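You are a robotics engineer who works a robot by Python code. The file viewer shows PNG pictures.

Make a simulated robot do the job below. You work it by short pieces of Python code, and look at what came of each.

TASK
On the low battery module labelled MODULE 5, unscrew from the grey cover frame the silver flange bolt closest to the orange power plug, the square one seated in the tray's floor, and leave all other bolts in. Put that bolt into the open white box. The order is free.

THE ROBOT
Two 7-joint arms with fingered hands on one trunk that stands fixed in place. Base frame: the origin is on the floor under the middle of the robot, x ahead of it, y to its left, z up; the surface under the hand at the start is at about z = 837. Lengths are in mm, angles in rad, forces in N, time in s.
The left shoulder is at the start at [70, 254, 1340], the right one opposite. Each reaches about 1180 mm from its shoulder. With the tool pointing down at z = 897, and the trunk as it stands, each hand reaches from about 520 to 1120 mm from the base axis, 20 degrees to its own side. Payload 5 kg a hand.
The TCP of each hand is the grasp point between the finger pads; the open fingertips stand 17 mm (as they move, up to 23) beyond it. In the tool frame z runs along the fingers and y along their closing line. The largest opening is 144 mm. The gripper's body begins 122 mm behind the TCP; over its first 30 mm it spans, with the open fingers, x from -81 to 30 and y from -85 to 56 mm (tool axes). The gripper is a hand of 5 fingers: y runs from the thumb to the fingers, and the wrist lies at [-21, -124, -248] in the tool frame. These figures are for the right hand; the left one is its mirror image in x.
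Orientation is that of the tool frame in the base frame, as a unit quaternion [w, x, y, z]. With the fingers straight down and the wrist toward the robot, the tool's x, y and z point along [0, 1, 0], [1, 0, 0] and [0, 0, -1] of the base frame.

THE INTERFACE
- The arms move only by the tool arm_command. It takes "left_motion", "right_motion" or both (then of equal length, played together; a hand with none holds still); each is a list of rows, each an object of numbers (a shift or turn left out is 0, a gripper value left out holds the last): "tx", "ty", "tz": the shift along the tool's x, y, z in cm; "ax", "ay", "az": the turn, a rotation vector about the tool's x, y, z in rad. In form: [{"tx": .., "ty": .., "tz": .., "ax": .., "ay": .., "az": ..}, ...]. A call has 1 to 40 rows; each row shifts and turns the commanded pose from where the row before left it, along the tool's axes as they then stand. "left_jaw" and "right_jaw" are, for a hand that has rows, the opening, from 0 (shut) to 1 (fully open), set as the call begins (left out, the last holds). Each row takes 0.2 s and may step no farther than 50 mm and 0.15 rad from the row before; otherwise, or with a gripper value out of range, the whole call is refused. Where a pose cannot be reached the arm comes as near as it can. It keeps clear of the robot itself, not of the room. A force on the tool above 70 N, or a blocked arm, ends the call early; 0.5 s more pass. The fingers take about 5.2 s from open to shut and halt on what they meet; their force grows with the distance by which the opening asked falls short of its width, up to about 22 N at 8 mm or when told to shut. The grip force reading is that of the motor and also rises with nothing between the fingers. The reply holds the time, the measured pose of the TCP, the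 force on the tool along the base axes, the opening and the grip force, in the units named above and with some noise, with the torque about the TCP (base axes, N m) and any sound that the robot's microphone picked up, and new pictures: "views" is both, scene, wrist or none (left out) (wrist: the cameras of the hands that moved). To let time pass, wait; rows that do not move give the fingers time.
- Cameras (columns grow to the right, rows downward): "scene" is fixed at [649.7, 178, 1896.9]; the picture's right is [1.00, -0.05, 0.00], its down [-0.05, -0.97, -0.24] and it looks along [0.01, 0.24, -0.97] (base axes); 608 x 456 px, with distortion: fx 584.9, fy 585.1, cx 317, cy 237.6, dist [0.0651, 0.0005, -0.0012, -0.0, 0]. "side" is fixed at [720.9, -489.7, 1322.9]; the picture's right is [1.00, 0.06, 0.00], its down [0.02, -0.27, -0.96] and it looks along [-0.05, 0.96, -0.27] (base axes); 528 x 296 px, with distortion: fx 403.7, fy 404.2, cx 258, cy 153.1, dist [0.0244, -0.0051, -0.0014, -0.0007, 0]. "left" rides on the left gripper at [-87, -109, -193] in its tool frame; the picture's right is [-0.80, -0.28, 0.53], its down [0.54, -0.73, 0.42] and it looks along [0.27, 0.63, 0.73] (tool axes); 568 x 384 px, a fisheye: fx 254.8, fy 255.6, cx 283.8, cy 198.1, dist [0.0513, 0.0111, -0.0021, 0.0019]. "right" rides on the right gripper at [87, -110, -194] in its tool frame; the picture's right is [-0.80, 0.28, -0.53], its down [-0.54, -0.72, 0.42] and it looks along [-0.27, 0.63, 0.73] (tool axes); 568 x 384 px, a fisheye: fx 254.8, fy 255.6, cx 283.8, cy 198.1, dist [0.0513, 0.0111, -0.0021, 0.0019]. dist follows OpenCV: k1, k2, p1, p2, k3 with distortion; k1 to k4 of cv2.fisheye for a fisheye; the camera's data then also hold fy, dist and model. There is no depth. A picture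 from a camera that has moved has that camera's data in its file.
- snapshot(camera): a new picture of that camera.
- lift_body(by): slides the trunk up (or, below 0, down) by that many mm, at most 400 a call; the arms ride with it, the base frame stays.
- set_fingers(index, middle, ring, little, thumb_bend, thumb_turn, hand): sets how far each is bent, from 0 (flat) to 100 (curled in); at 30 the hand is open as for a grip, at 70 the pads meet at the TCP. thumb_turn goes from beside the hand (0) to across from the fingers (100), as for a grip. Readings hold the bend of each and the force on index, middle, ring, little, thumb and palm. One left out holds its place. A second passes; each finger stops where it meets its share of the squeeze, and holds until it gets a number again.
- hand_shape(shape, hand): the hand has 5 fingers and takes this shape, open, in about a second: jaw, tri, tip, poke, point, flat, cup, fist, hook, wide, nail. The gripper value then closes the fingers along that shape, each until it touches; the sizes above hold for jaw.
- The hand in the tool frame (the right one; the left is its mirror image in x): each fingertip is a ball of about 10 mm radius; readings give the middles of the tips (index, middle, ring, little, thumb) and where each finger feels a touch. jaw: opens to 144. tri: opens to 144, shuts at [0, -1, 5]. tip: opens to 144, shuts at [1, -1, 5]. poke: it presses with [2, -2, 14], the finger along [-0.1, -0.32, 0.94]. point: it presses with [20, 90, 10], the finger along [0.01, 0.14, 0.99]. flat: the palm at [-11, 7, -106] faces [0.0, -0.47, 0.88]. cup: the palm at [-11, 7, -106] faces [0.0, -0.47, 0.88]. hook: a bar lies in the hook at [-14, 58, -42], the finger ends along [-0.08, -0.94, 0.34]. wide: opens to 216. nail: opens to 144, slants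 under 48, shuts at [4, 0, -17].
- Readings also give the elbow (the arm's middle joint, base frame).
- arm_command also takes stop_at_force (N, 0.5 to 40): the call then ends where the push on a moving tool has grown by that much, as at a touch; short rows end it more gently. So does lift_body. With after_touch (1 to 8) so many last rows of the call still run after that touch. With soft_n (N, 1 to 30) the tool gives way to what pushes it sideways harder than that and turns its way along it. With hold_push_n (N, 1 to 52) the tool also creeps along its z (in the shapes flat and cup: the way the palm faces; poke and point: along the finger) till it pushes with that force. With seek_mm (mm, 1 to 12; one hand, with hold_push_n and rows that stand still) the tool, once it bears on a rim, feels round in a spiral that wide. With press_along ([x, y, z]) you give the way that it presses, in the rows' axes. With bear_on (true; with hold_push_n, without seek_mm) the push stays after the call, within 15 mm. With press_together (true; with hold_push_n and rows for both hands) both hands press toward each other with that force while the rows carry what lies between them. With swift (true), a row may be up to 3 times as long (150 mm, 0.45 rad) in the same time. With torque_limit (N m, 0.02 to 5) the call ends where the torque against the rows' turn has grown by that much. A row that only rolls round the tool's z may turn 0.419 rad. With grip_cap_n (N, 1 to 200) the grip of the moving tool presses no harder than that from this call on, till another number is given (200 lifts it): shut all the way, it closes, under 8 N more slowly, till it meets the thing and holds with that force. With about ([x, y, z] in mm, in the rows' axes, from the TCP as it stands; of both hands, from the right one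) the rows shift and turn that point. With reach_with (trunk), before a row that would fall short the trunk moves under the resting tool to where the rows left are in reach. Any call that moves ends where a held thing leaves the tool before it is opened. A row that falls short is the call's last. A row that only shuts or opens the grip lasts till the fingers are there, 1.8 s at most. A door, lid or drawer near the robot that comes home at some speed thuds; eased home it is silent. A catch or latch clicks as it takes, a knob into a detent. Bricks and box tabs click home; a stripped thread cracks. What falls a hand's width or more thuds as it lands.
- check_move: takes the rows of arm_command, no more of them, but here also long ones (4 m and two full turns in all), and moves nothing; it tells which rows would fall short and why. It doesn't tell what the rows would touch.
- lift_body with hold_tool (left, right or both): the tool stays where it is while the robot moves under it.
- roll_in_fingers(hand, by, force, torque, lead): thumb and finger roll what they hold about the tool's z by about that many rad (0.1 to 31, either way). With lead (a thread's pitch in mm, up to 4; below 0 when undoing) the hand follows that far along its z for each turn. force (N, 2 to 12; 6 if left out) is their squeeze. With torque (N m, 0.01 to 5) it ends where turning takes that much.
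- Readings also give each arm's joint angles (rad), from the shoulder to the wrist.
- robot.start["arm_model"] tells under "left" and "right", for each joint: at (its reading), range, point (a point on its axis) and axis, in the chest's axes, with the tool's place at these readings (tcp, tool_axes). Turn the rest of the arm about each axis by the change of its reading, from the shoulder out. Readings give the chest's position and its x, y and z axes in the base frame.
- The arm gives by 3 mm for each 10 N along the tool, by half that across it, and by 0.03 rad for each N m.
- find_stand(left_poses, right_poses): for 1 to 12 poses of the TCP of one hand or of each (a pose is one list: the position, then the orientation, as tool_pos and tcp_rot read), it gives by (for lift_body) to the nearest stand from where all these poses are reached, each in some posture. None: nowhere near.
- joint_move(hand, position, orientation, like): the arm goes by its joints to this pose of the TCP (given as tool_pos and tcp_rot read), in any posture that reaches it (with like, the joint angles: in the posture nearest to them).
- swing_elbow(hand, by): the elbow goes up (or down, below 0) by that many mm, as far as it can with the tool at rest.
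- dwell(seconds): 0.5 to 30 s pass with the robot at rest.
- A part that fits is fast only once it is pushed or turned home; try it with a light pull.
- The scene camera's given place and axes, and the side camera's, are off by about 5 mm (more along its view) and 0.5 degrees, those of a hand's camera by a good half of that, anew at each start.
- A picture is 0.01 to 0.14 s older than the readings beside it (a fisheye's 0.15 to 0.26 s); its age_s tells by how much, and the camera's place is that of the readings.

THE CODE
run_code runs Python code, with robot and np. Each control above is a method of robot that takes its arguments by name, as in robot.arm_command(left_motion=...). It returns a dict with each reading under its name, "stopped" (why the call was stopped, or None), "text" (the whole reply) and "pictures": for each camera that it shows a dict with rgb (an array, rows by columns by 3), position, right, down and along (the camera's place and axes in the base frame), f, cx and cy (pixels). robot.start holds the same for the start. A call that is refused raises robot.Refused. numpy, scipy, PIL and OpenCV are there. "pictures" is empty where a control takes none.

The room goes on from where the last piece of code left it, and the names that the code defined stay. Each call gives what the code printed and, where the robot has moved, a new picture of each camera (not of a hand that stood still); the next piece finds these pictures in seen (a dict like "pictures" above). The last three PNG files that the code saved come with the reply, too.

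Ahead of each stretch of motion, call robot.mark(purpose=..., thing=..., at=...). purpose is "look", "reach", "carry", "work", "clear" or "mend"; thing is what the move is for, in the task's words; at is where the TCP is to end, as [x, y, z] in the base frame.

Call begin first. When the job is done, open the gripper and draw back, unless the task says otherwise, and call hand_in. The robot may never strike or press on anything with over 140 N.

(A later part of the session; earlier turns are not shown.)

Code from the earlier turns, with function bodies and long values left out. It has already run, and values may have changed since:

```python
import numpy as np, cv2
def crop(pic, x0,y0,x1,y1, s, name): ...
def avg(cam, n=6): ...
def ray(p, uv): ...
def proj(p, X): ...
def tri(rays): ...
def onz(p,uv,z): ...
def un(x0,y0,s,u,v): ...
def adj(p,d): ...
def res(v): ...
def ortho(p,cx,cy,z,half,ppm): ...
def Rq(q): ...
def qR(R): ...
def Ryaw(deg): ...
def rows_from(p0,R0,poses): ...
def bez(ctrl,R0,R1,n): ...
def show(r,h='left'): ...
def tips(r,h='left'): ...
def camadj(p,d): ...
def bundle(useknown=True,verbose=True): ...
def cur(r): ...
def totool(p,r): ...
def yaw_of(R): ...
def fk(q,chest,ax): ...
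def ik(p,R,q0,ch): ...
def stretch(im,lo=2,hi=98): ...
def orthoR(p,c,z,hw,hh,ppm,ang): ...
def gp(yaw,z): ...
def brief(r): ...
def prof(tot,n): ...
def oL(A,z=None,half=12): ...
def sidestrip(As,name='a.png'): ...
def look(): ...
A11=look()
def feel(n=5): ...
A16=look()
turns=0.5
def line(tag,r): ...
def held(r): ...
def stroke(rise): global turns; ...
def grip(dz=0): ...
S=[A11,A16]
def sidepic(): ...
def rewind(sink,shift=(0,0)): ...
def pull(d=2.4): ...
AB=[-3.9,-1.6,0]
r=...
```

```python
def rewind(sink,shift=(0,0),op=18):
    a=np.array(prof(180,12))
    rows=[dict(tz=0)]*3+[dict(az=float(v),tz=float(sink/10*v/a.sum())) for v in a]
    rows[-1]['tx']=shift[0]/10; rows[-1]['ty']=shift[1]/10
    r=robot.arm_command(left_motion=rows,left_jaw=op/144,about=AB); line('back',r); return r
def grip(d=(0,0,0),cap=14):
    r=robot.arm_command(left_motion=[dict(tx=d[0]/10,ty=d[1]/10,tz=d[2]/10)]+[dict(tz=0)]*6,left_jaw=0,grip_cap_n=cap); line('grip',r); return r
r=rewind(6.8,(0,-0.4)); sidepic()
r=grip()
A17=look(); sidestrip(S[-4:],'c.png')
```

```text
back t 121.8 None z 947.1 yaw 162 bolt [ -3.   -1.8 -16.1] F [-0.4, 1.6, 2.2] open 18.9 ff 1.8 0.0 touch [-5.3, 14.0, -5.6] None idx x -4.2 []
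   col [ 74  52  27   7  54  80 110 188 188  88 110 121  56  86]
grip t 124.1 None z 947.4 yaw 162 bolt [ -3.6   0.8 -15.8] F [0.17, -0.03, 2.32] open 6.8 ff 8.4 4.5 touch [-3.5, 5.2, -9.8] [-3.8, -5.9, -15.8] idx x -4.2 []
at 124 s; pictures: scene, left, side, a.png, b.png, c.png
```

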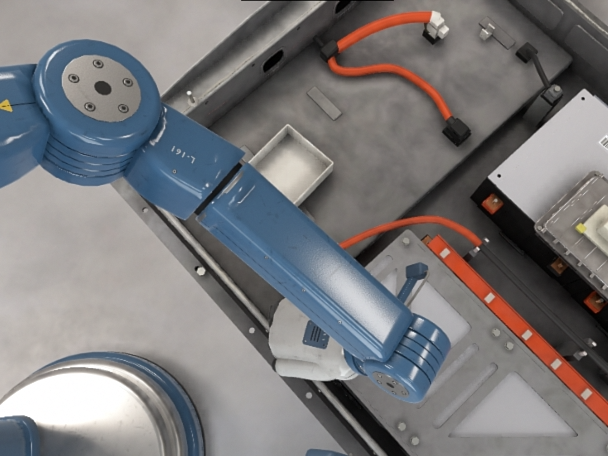

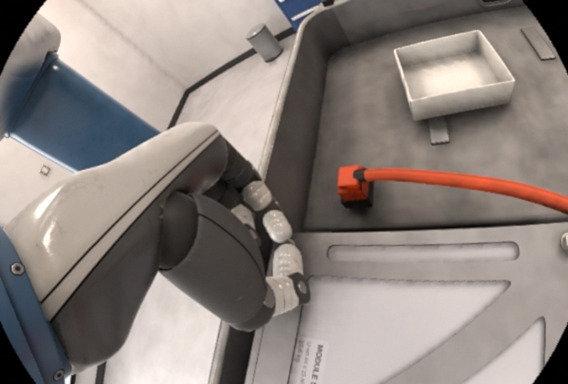

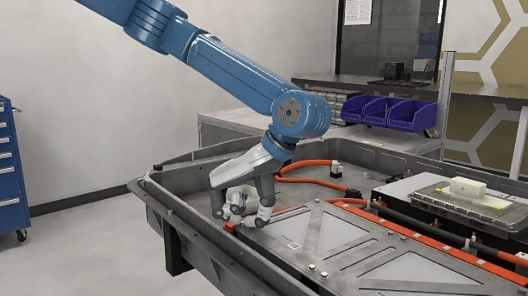

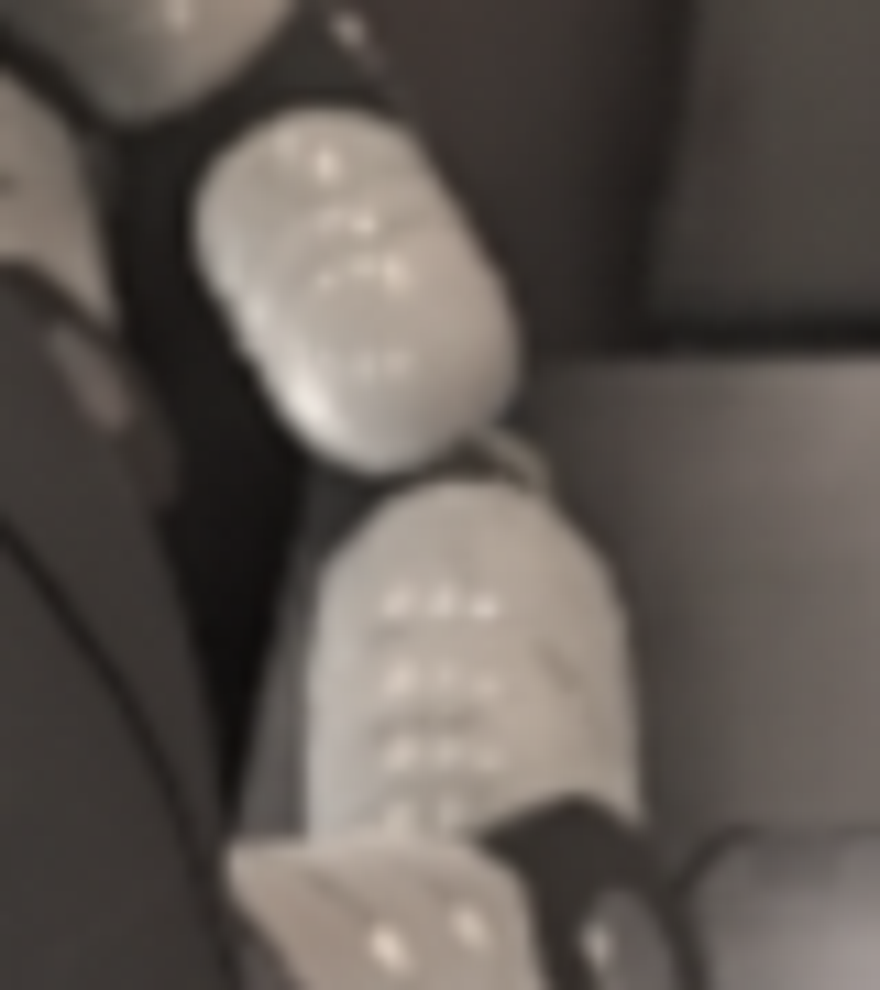

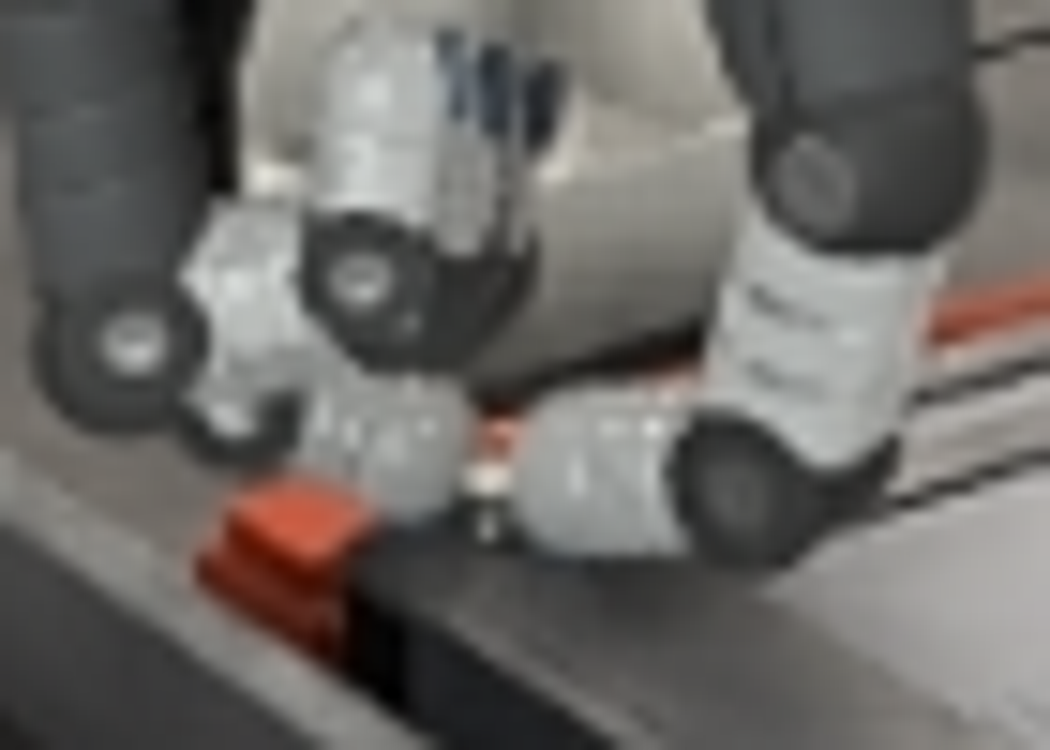

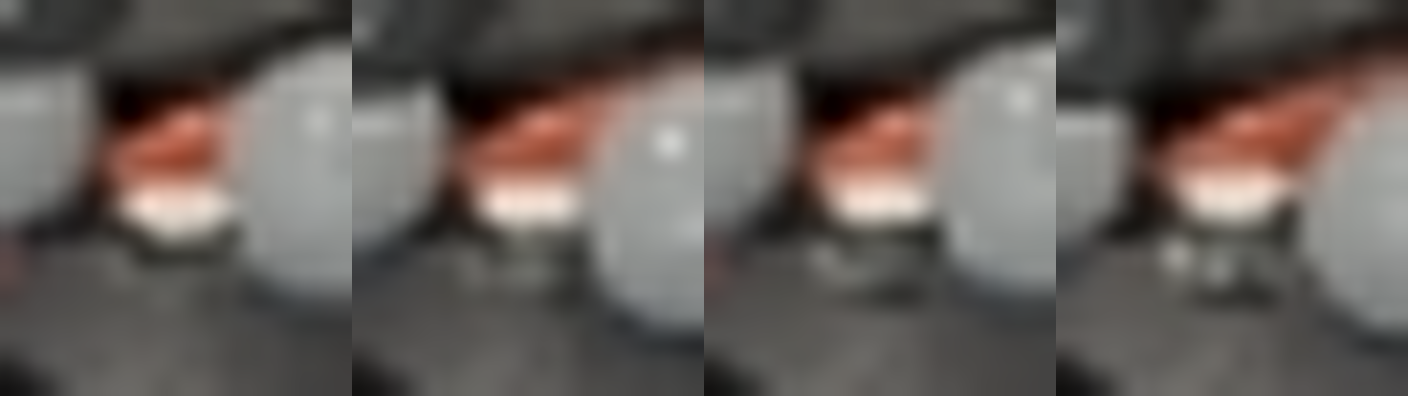

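```python
AB=[-3.7,-1.0,0]
r=stroke(4.0)
A17=look()
```

```text
turn t 127.7 None z 949.1 yaw -18 bolt [ -4.5  -1.7 -14.6] F [0.08, 0.42, -1.44] open 4.3 ff 8.8 5.6 touch [-2.0, 4.8, -10.0] [-4.4, -5.9, -12.1] idx x -5.0 []
at 128 s; pictures: scene, left, side, a.png, b.png
```

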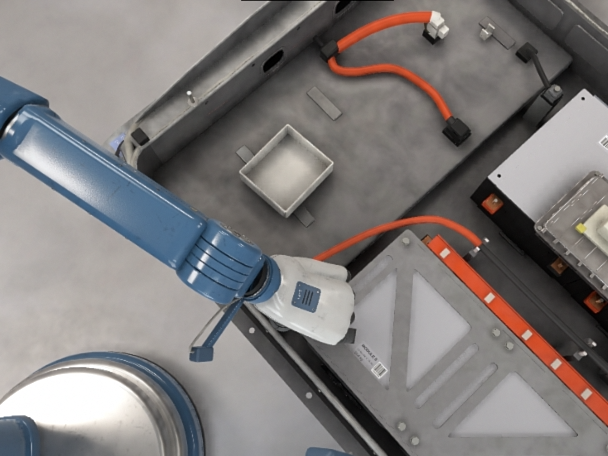

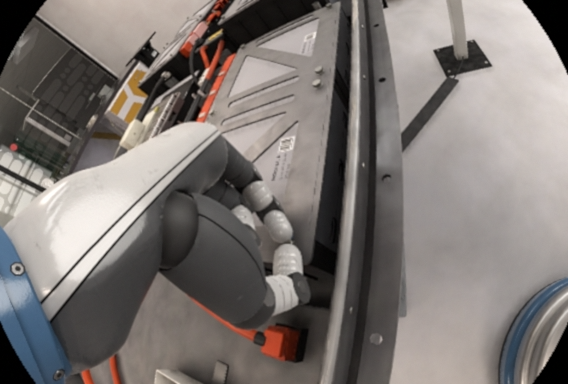

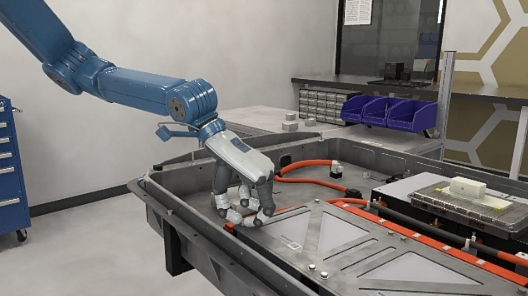

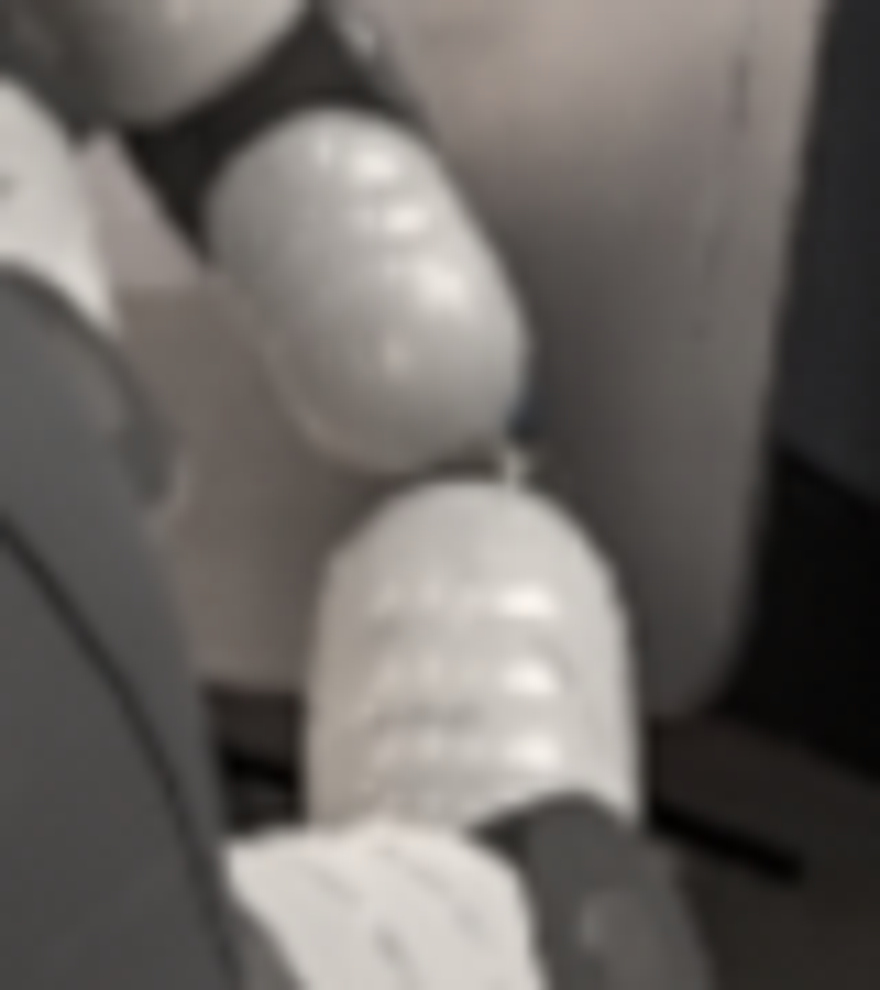

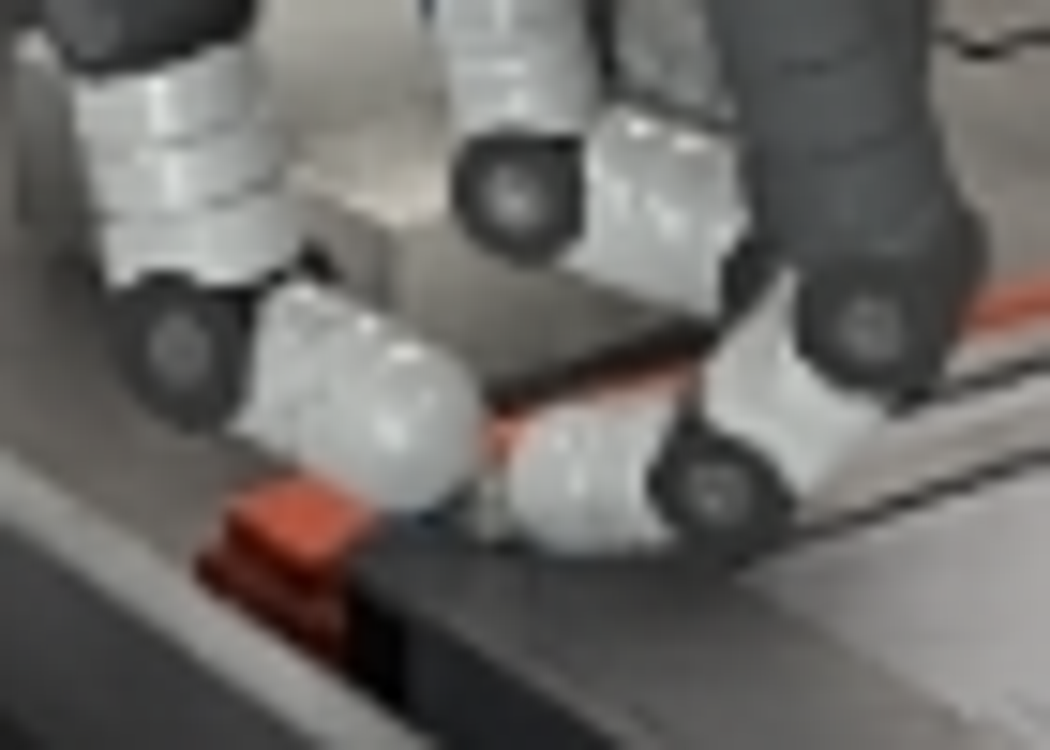

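```python
def cycle(sink,rise):
    r=rewind(sink)
    if r['stopped']: return r,False
    sidepic()
    r=grip()
    if not held(r): return r,False
    r=stroke(rise)
    return r, held(r) and r['left_mean force'][2]<-1.0
for sink in (3.0,3.5,3.5):
    r,ok=cycle(sink,4.0)
    if not ok: break
print(turns)
A17=look(); sidestrip(S[-4:],'c.png')
```

```text
back t 132.4 None z 948.7 yaw 162 bolt [ -3.7  -0.6 -15. ] F [-0.2, 1.6, 1.4] open 17.7 ff 1.5 0.0 touch [-6.5, 13.4, -5.4] None idx x -3.6 []
   col [ 68  46  28   8  55  80 118 196 171  93 108 108  56  87]
grip t 134.5 None z 949.2 yaw 162 bolt [ -4.2  -0.9 -14.5] F [-0.48, 0.38, 1.57] open 6.3 ff 5.1 3.7 touch [-4.1, 4.9, -10.9] [-3.9, -5.2, -15.2] idx x -4.6 []
turn t 138.1 None z 950.0 yaw -18 bolt [ -2.9  -0.4 -14.2] F [1.01, -0.09, -3.49] open 5.1 ff 6.9 6.0 touch [-3.6, 4.7, -9.7] [-3.7, -5.6, -10.8] idx x -5.4 []
back t 143.4 None z 948.2 yaw 162 bolt [ -2.6  -1.5 -16. ] F [0.5, 0.1, 0.3] open 18.4 ff 0.0 0.1 touch None None idx x -3.3 []
   col [ 80  57  27   6  54  92 142 201 140  89  92  65  40  84]
grip t 145.6 None z 949.0 yaw 162 bolt [ -2.6  -1.7 -15.2] F [-0.51, 0.32, 1.07] open 6.2 ff 5.0 3.6 touch [-4.2, 4.6, -11.2] [-3.7, -6.7, -14.6] idx x -5.0 []
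turn t 149.5 None z 952.5 yaw -19 bolt [ -4.6  -1.6 -12.2] F [0.77, -1.3, 2.67] open 3.7 ff 10.8 10.1 touch [-3.1, 4.4, -5.8] [-4.1, -5.4, -9.6] idx x -5.6 []
4.0
at 149 s; pictures: scene, left, side, a.png, b.png, c.png
```

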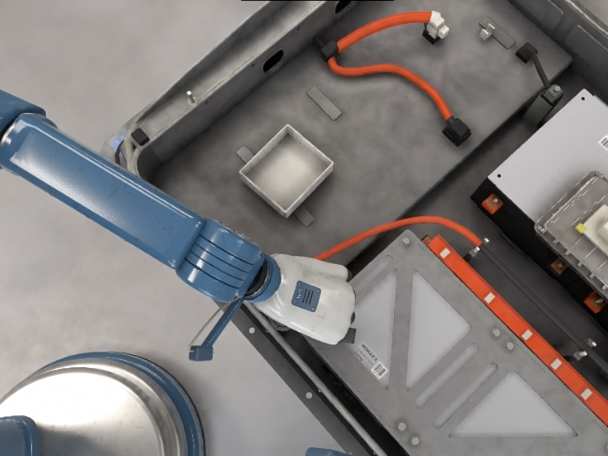

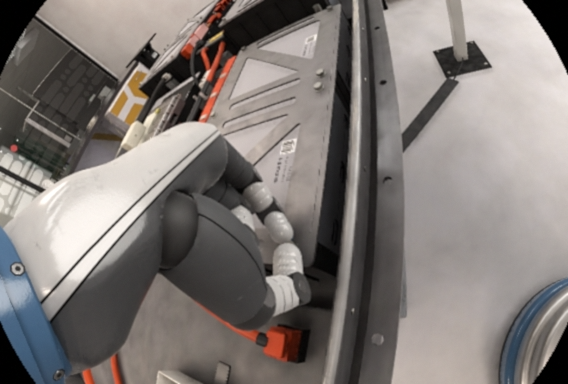

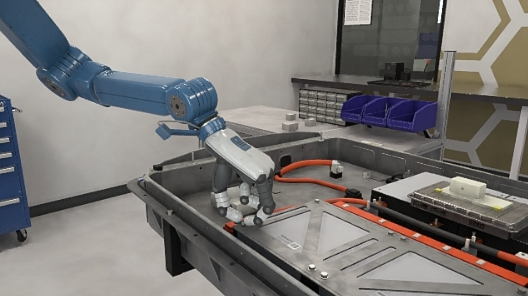

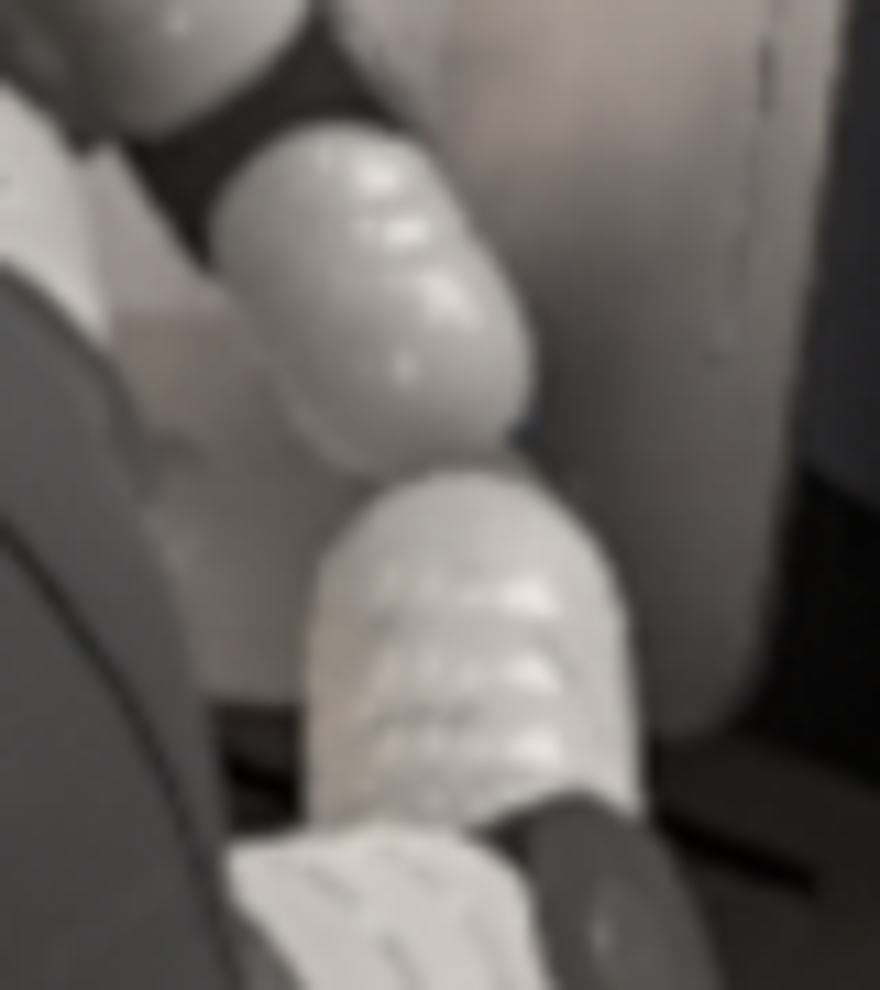

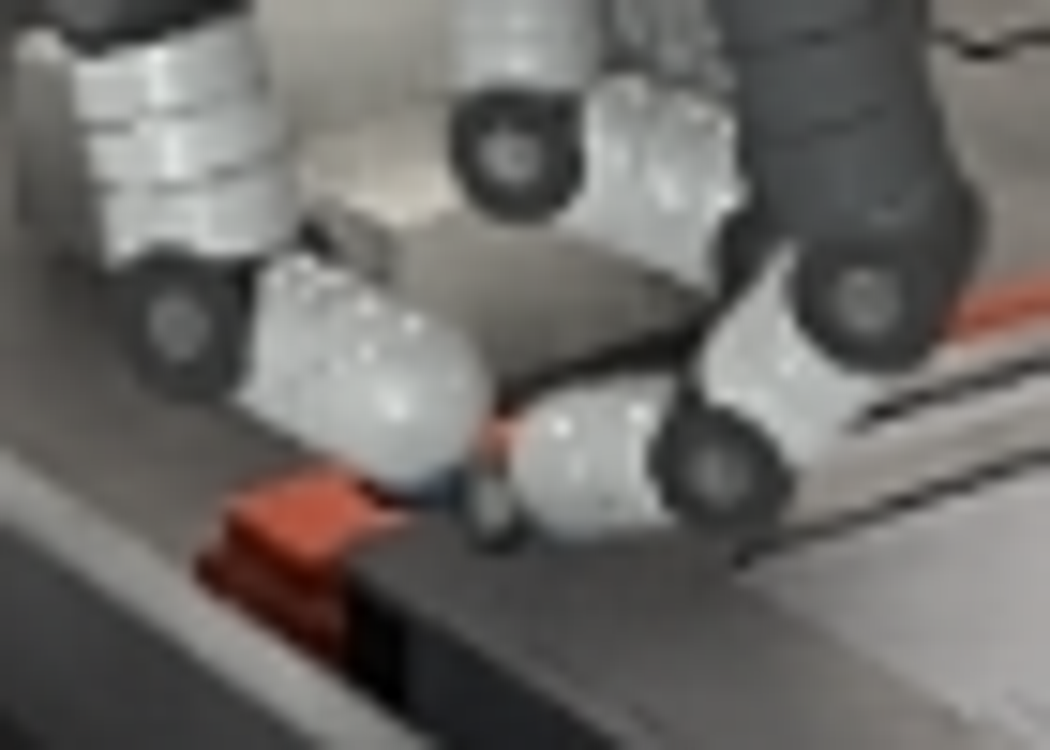

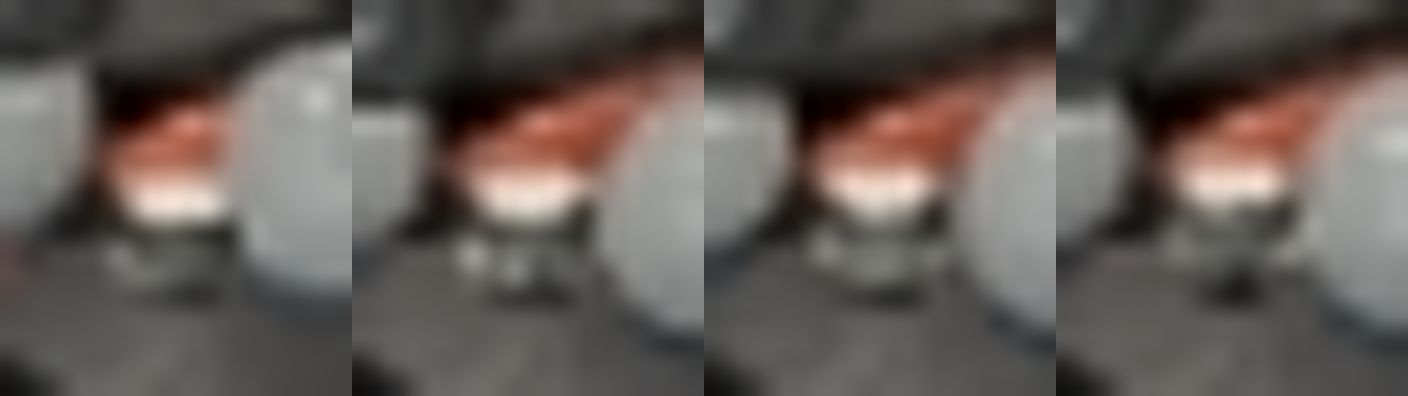

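```python
r=pull(3.4)
A17=look()
```

```text
pull t 151.0 None z 954.6 yaw -19 bolt [ -4.5  -1.2 -10.1] F [1.75, -0.41, -1.41] open 1.3 ff 10.6 7.5 touch [-2.7, 4.3, -7.0] [-3.0, -5.8, -7.2] idx x -5.3 []
at 151 s; pictures: scene, side, a.png, b.png
```

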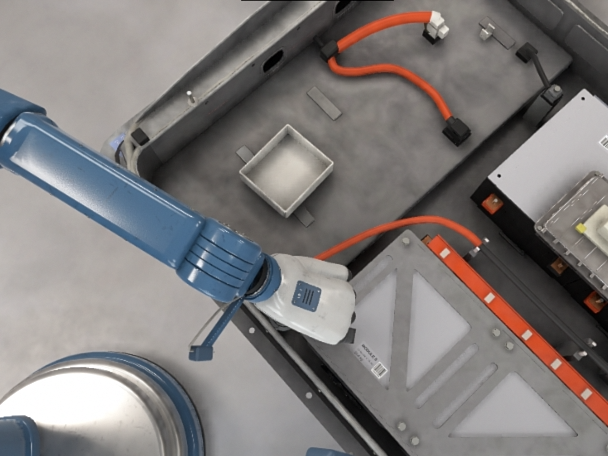

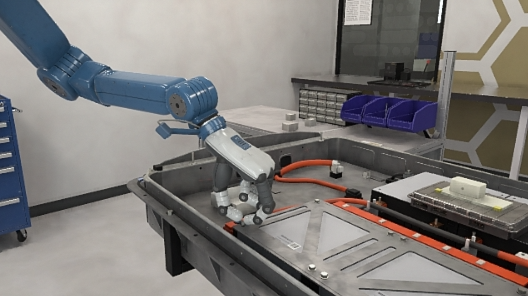

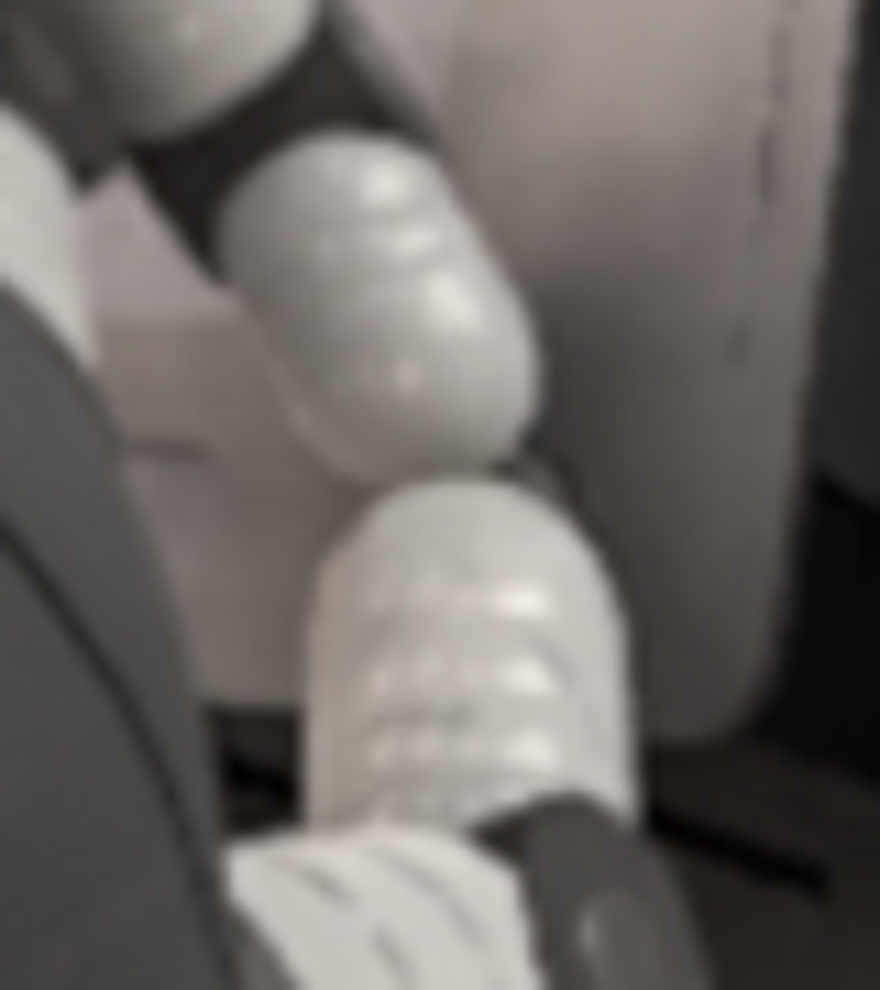

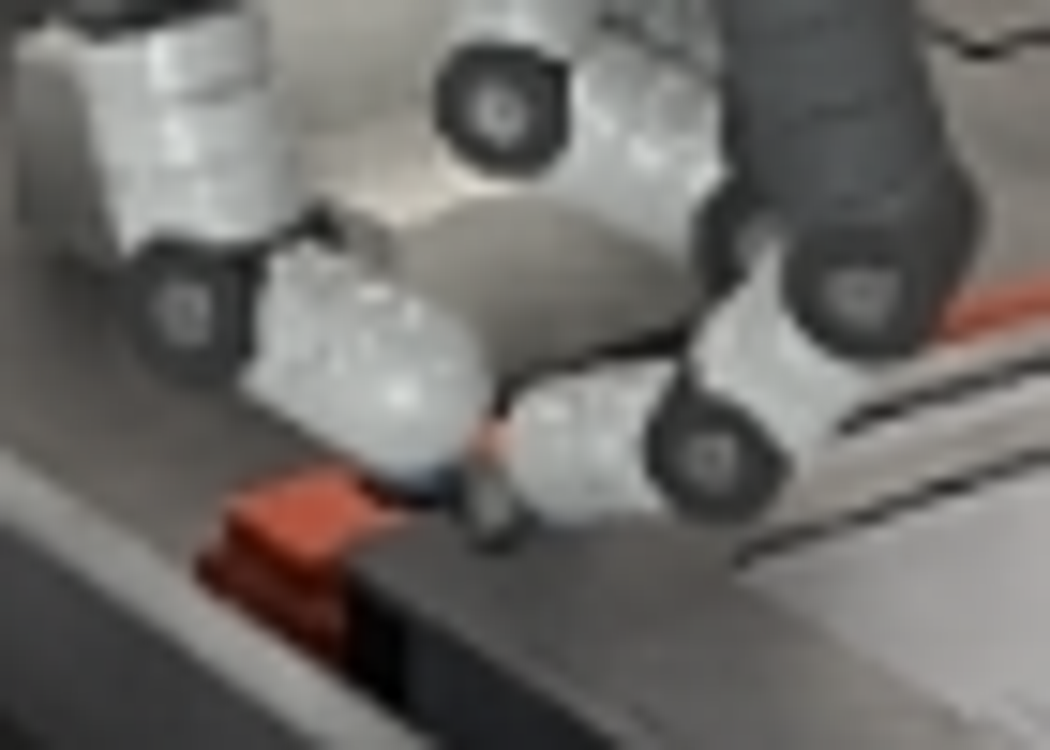

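```python
for sink in (7.4,3.4,3.4,3.2):
    r,ok=cycle(sink,3.4)
    if not ok: break
print(turns)
A17=look(); sidestrip(S[-4:],'c.png')
```

```text
back t 155.8 None z 948.1 yaw 161 bolt [ -3.9  -1.1 -16.6] F [-0.1, -0.2, 0.1] open 18.4 ff 0.2 0.1 touch None None idx x -3.7 []
   col [ 70  50  26   6  56 112 174 199  99  89  97  62  41  84]
grip t 158.1 None z 948.4 yaw 161 bolt [ -4.7  -0.8 -16.3] F [0.41, -0.36, 1.81] open 7.1 ff 4.1 3.7 touch [-4.6, 4.3, -12.0] [-3.7, -5.7, -15.1] idx x -5.2 []
turn t 161.9 None z 950.6 yaw -19 bolt [ -3.8  -0.3 -14.6] F [0.81, 0.78, -1.29] open 5.6 ff 7.3 7.1 touch [-2.5, 5.5, -10.1] [-4.7, -5.9, -11.7] idx x -5.3 []
back t 166.4 None z 947.8 yaw 161 bolt [ -4.2  -0.8 -17.4] F [-0.6, -0.7, 0.2] open 18.9 ff 0.0 0.0 touch None None idx x -4.0 []
   col [ 71  52  26   6  56 119 188 188  98  91  92  54  30  82]
grip t 168.7 None z 949.7 yaw 161 bolt [ -4.   -1.2 -15.5] F [-0.67, 0.32, 2.3] open 5.6 ff 9.0 3.1 touch [-3.8, 5.3, -9.1] [-4.6, -5.2, -15.1] idx x -4.7 []
turn t 172.3 None z 952.9 yaw -19 bolt [ -4.7  -1.3 -12.8] F [1.76, -0.94, -1.42] open 3.9 ff 7.3 8.0 touch [-4.2, 4.6, -10.3] [-3.6, -6.5, -8.2] idx x -5.9 []
back t 176.7 None z 949.2 yaw 161 bolt [ -2.9  -1.9 -16.5] F [-1.0, 0.3, -0.3] open 18.4 ff 0.0 0.0 touch None None idx x -3.7 []
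   col [ 84  59  26   6  59 144 197 169 114 116  94  40  45  81]
grip t 179.1 None z 950.4 yaw 161 bolt [ -4.3  -0.5 -15.3] F [-0.06, 0.32, 1.85] open 5.7 ff 8.3 3.6 touch [-3.1, 4.1, -9.2] [-4.6, -6.1, -15.8] idx x -4.9 []
turn t 182.7 None z 952.0 yaw -19 bolt [ -4.   -0.8 -14.2] F [3.32, 0.51, -1.99] open 4.2 ff 7.1 7.0 touch [-3.3, 4.7, -10.9] [-4.6, -6.4, -9.9] idx x -4.5 []
back t 187.3 None z 950.0 yaw 161 bolt [ -3.3  -0.2 -16.2] F [-0.3, 0.9, -1.2] open 18.9 ff 0.0 0.1 touch None None idx x -3.6 []
   col [ 81  58  27   6  63 165 204 148 104 105  86  36  46  87]
grip t 189.7 None z 951.4 yaw 161 bolt [ -3.1  -1.7 -14.8] F [-0.18, -0.09, 1.87] open 6.2 ff 7.8 3.1 touch [-3.0, 4.8, -10.1] [-3.8, -6.8, -15.4] idx x -5.4 []
turn t 193.4 None z 954.1 yaw -19 bolt [ -3.9  -0.6 -12.6] F [-1.1, -1.4, -0.88] open 2.8 ff 15.6 11.7 touch [-2.2, 5.1, -10.6] [-3.2, -7.1, -7.6] idx x -5.4 []
6.0
at 193 s; pictures: scene, side, a.png, b.png, c.png
```

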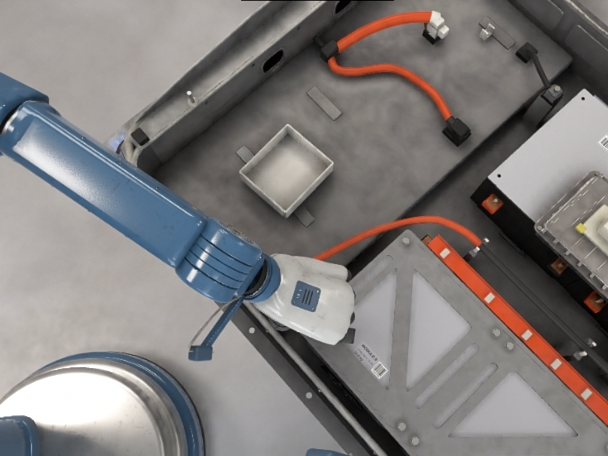

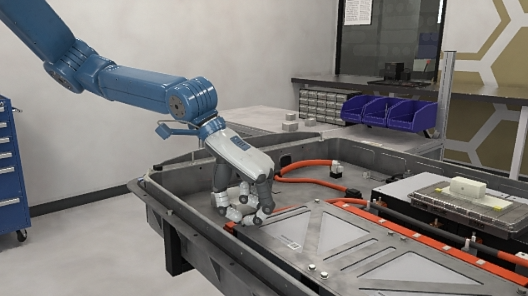

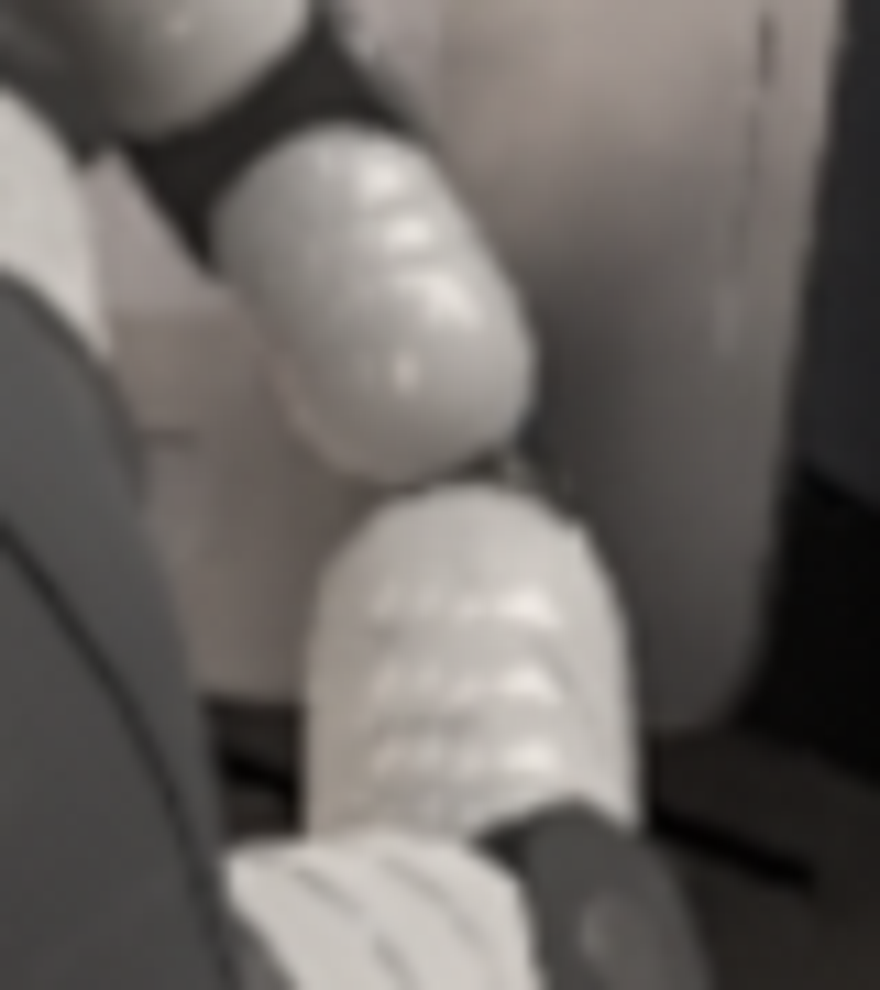

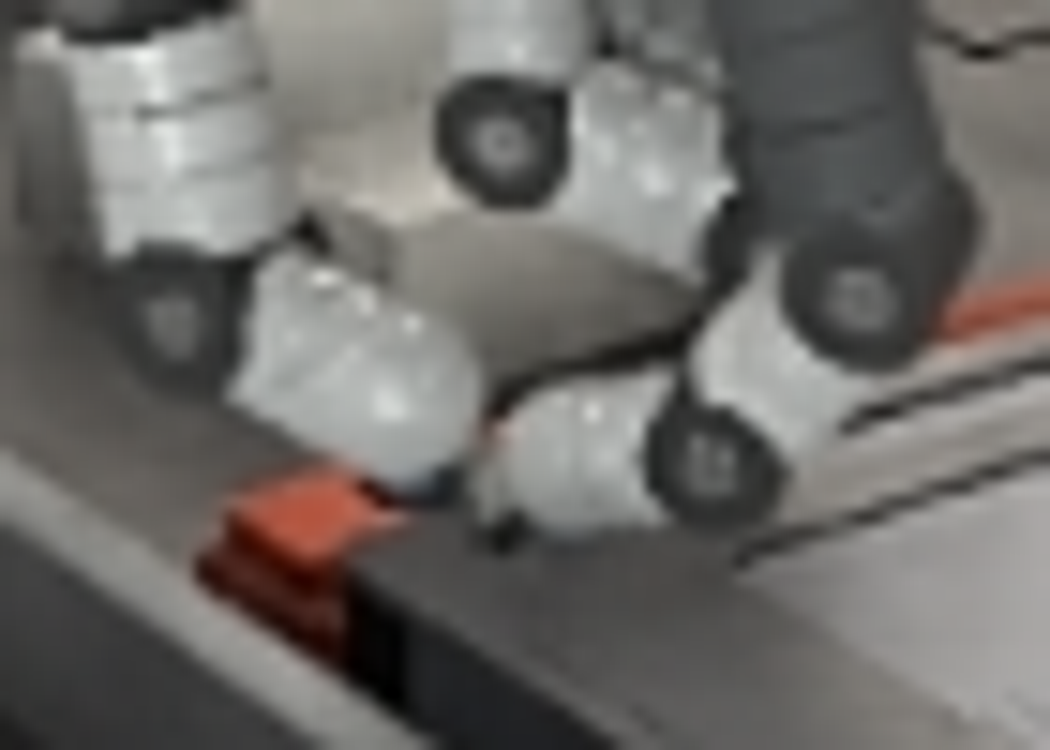

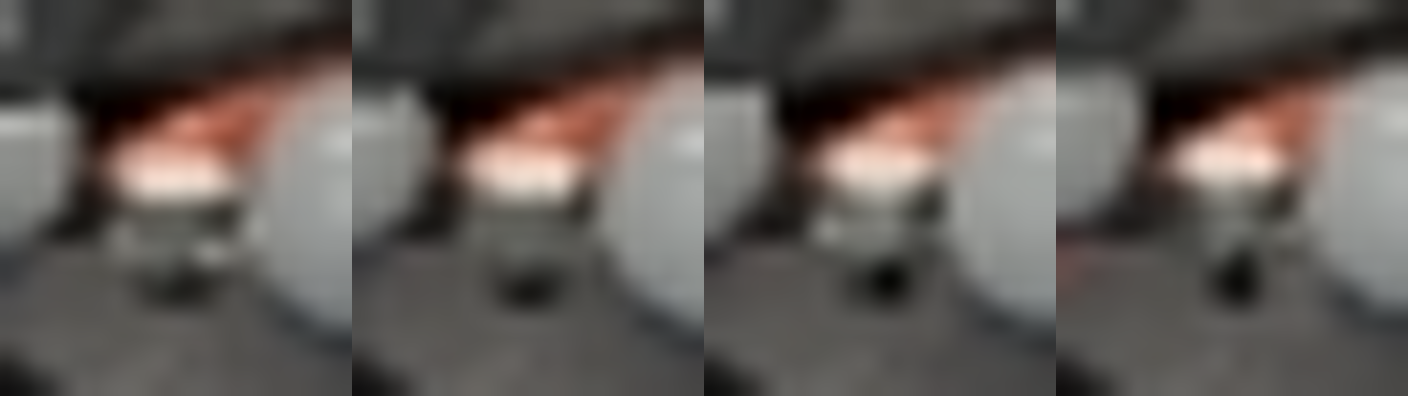

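```python
for sink in (4.6,3.1,3.0,3.0):
    r,ok=cycle(sink,3.5)
    if not ok: break
print(turns)
A17=look(); sidestrip(S[-4:],'c.png')
```

```text
back t 198.1 None z 947.7 yaw 161 bolt [ -4.   -0.4 -19. ] F [-0.9, -1.0, 1.0] open 18.8 ff 0.0 0.0 touch None None idx x -3.7 []
   col [ 78  56  28   7  69 184 199 135 109 113  96  44  49  79]
grip t 200.4 None z 949.9 yaw 161 bolt [ -4.   -1.1 -16.8] F [-0.93, 0.23, 3.36] open 7.1 ff 8.2 2.8 touch [-3.4, 5.2, -10.4] [-5.0, -5.2, -15.7] idx x -5.2 []
6.0
at 200 s; pictures: scene, left, side, a.png, b.png, c.png
```

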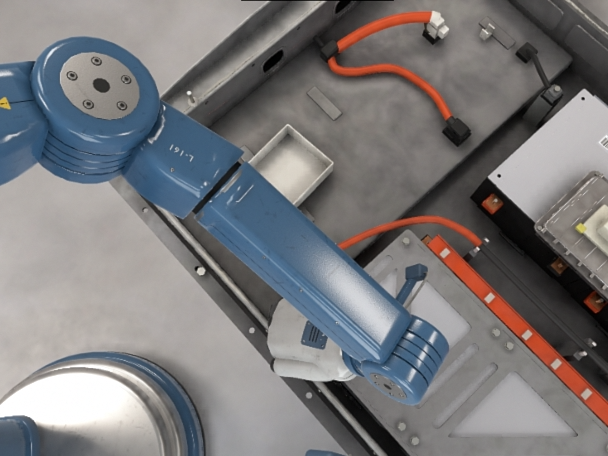

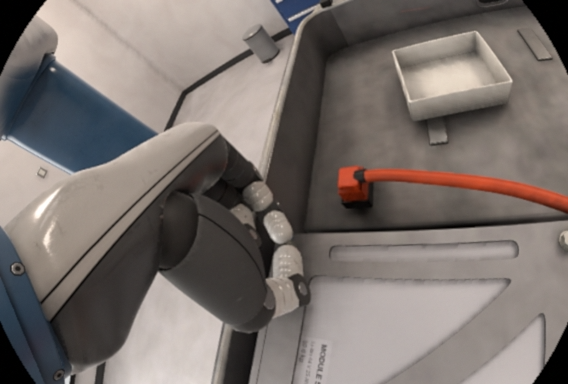

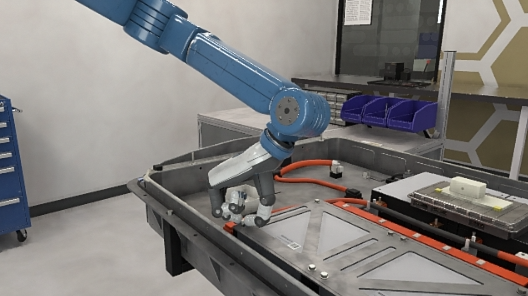

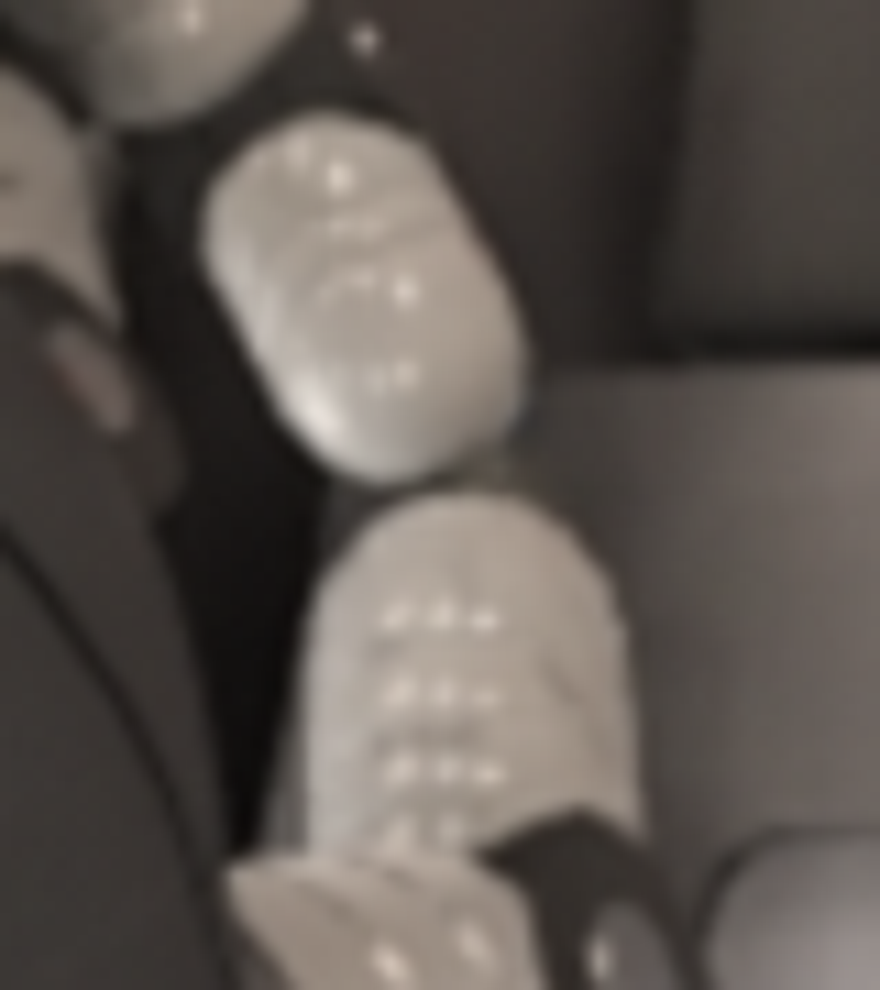

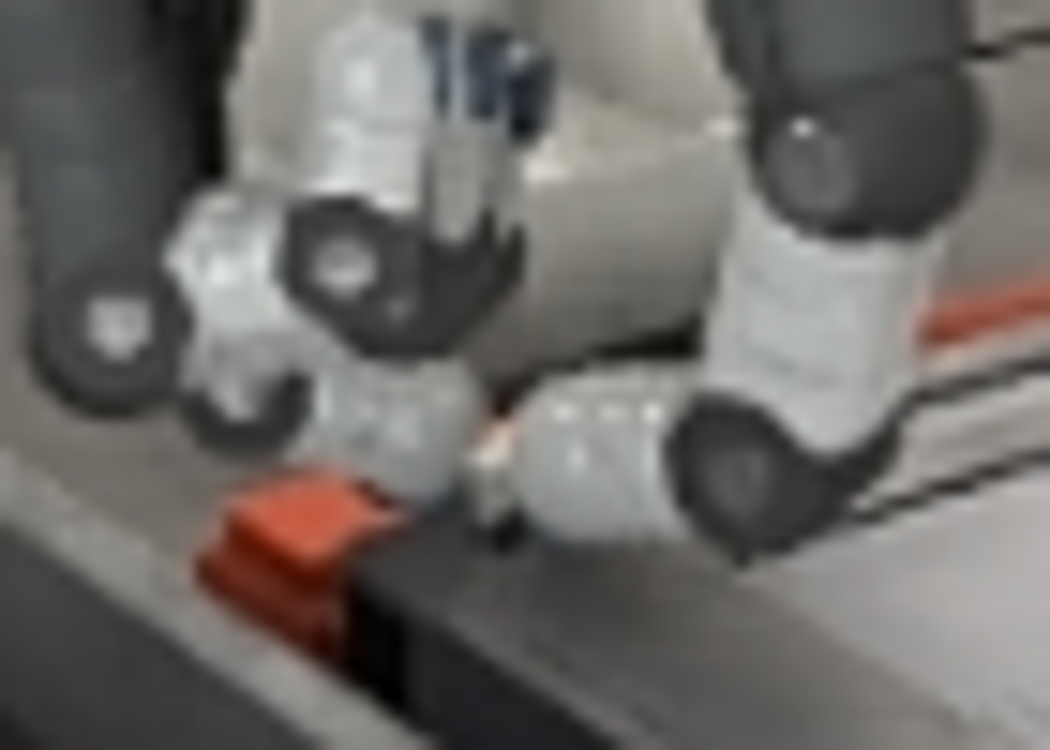

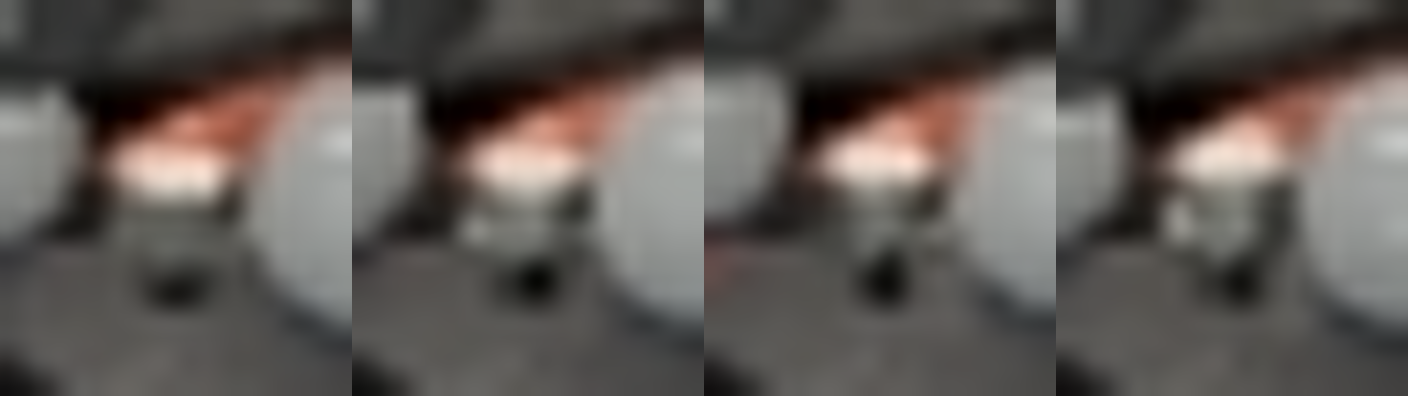

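```python
def held(r): return r['stopped'] is None and r['left_finger forces'][0]>1.5 and r['left_finger forces'][4]>1.5
r=stroke(4.0); ok=held(r) and r['left_mean force'][2]<-1.0
if ok:
  for sink in (3.6,3.5,3.5):
    r,ok=cycle(sink,4.0)
    if not ok: break
print(turns)
A17=look(); sidestrip(S[-4:],'c.png')
```

```text
turn t 204.0 None z 952.6 yaw -19 bolt [ -3.9  -1.  -14.6] F [1.1, -0.39, 0.55] open 1.1 ff 21.3 21.1 touch [-2.5, 3.2, -13.1] [-3.9, -6.6, -11.6] idx x -5.4 []
6.5
at 204 s; pictures: scene, left, side, a.png, b.png, c.png
```

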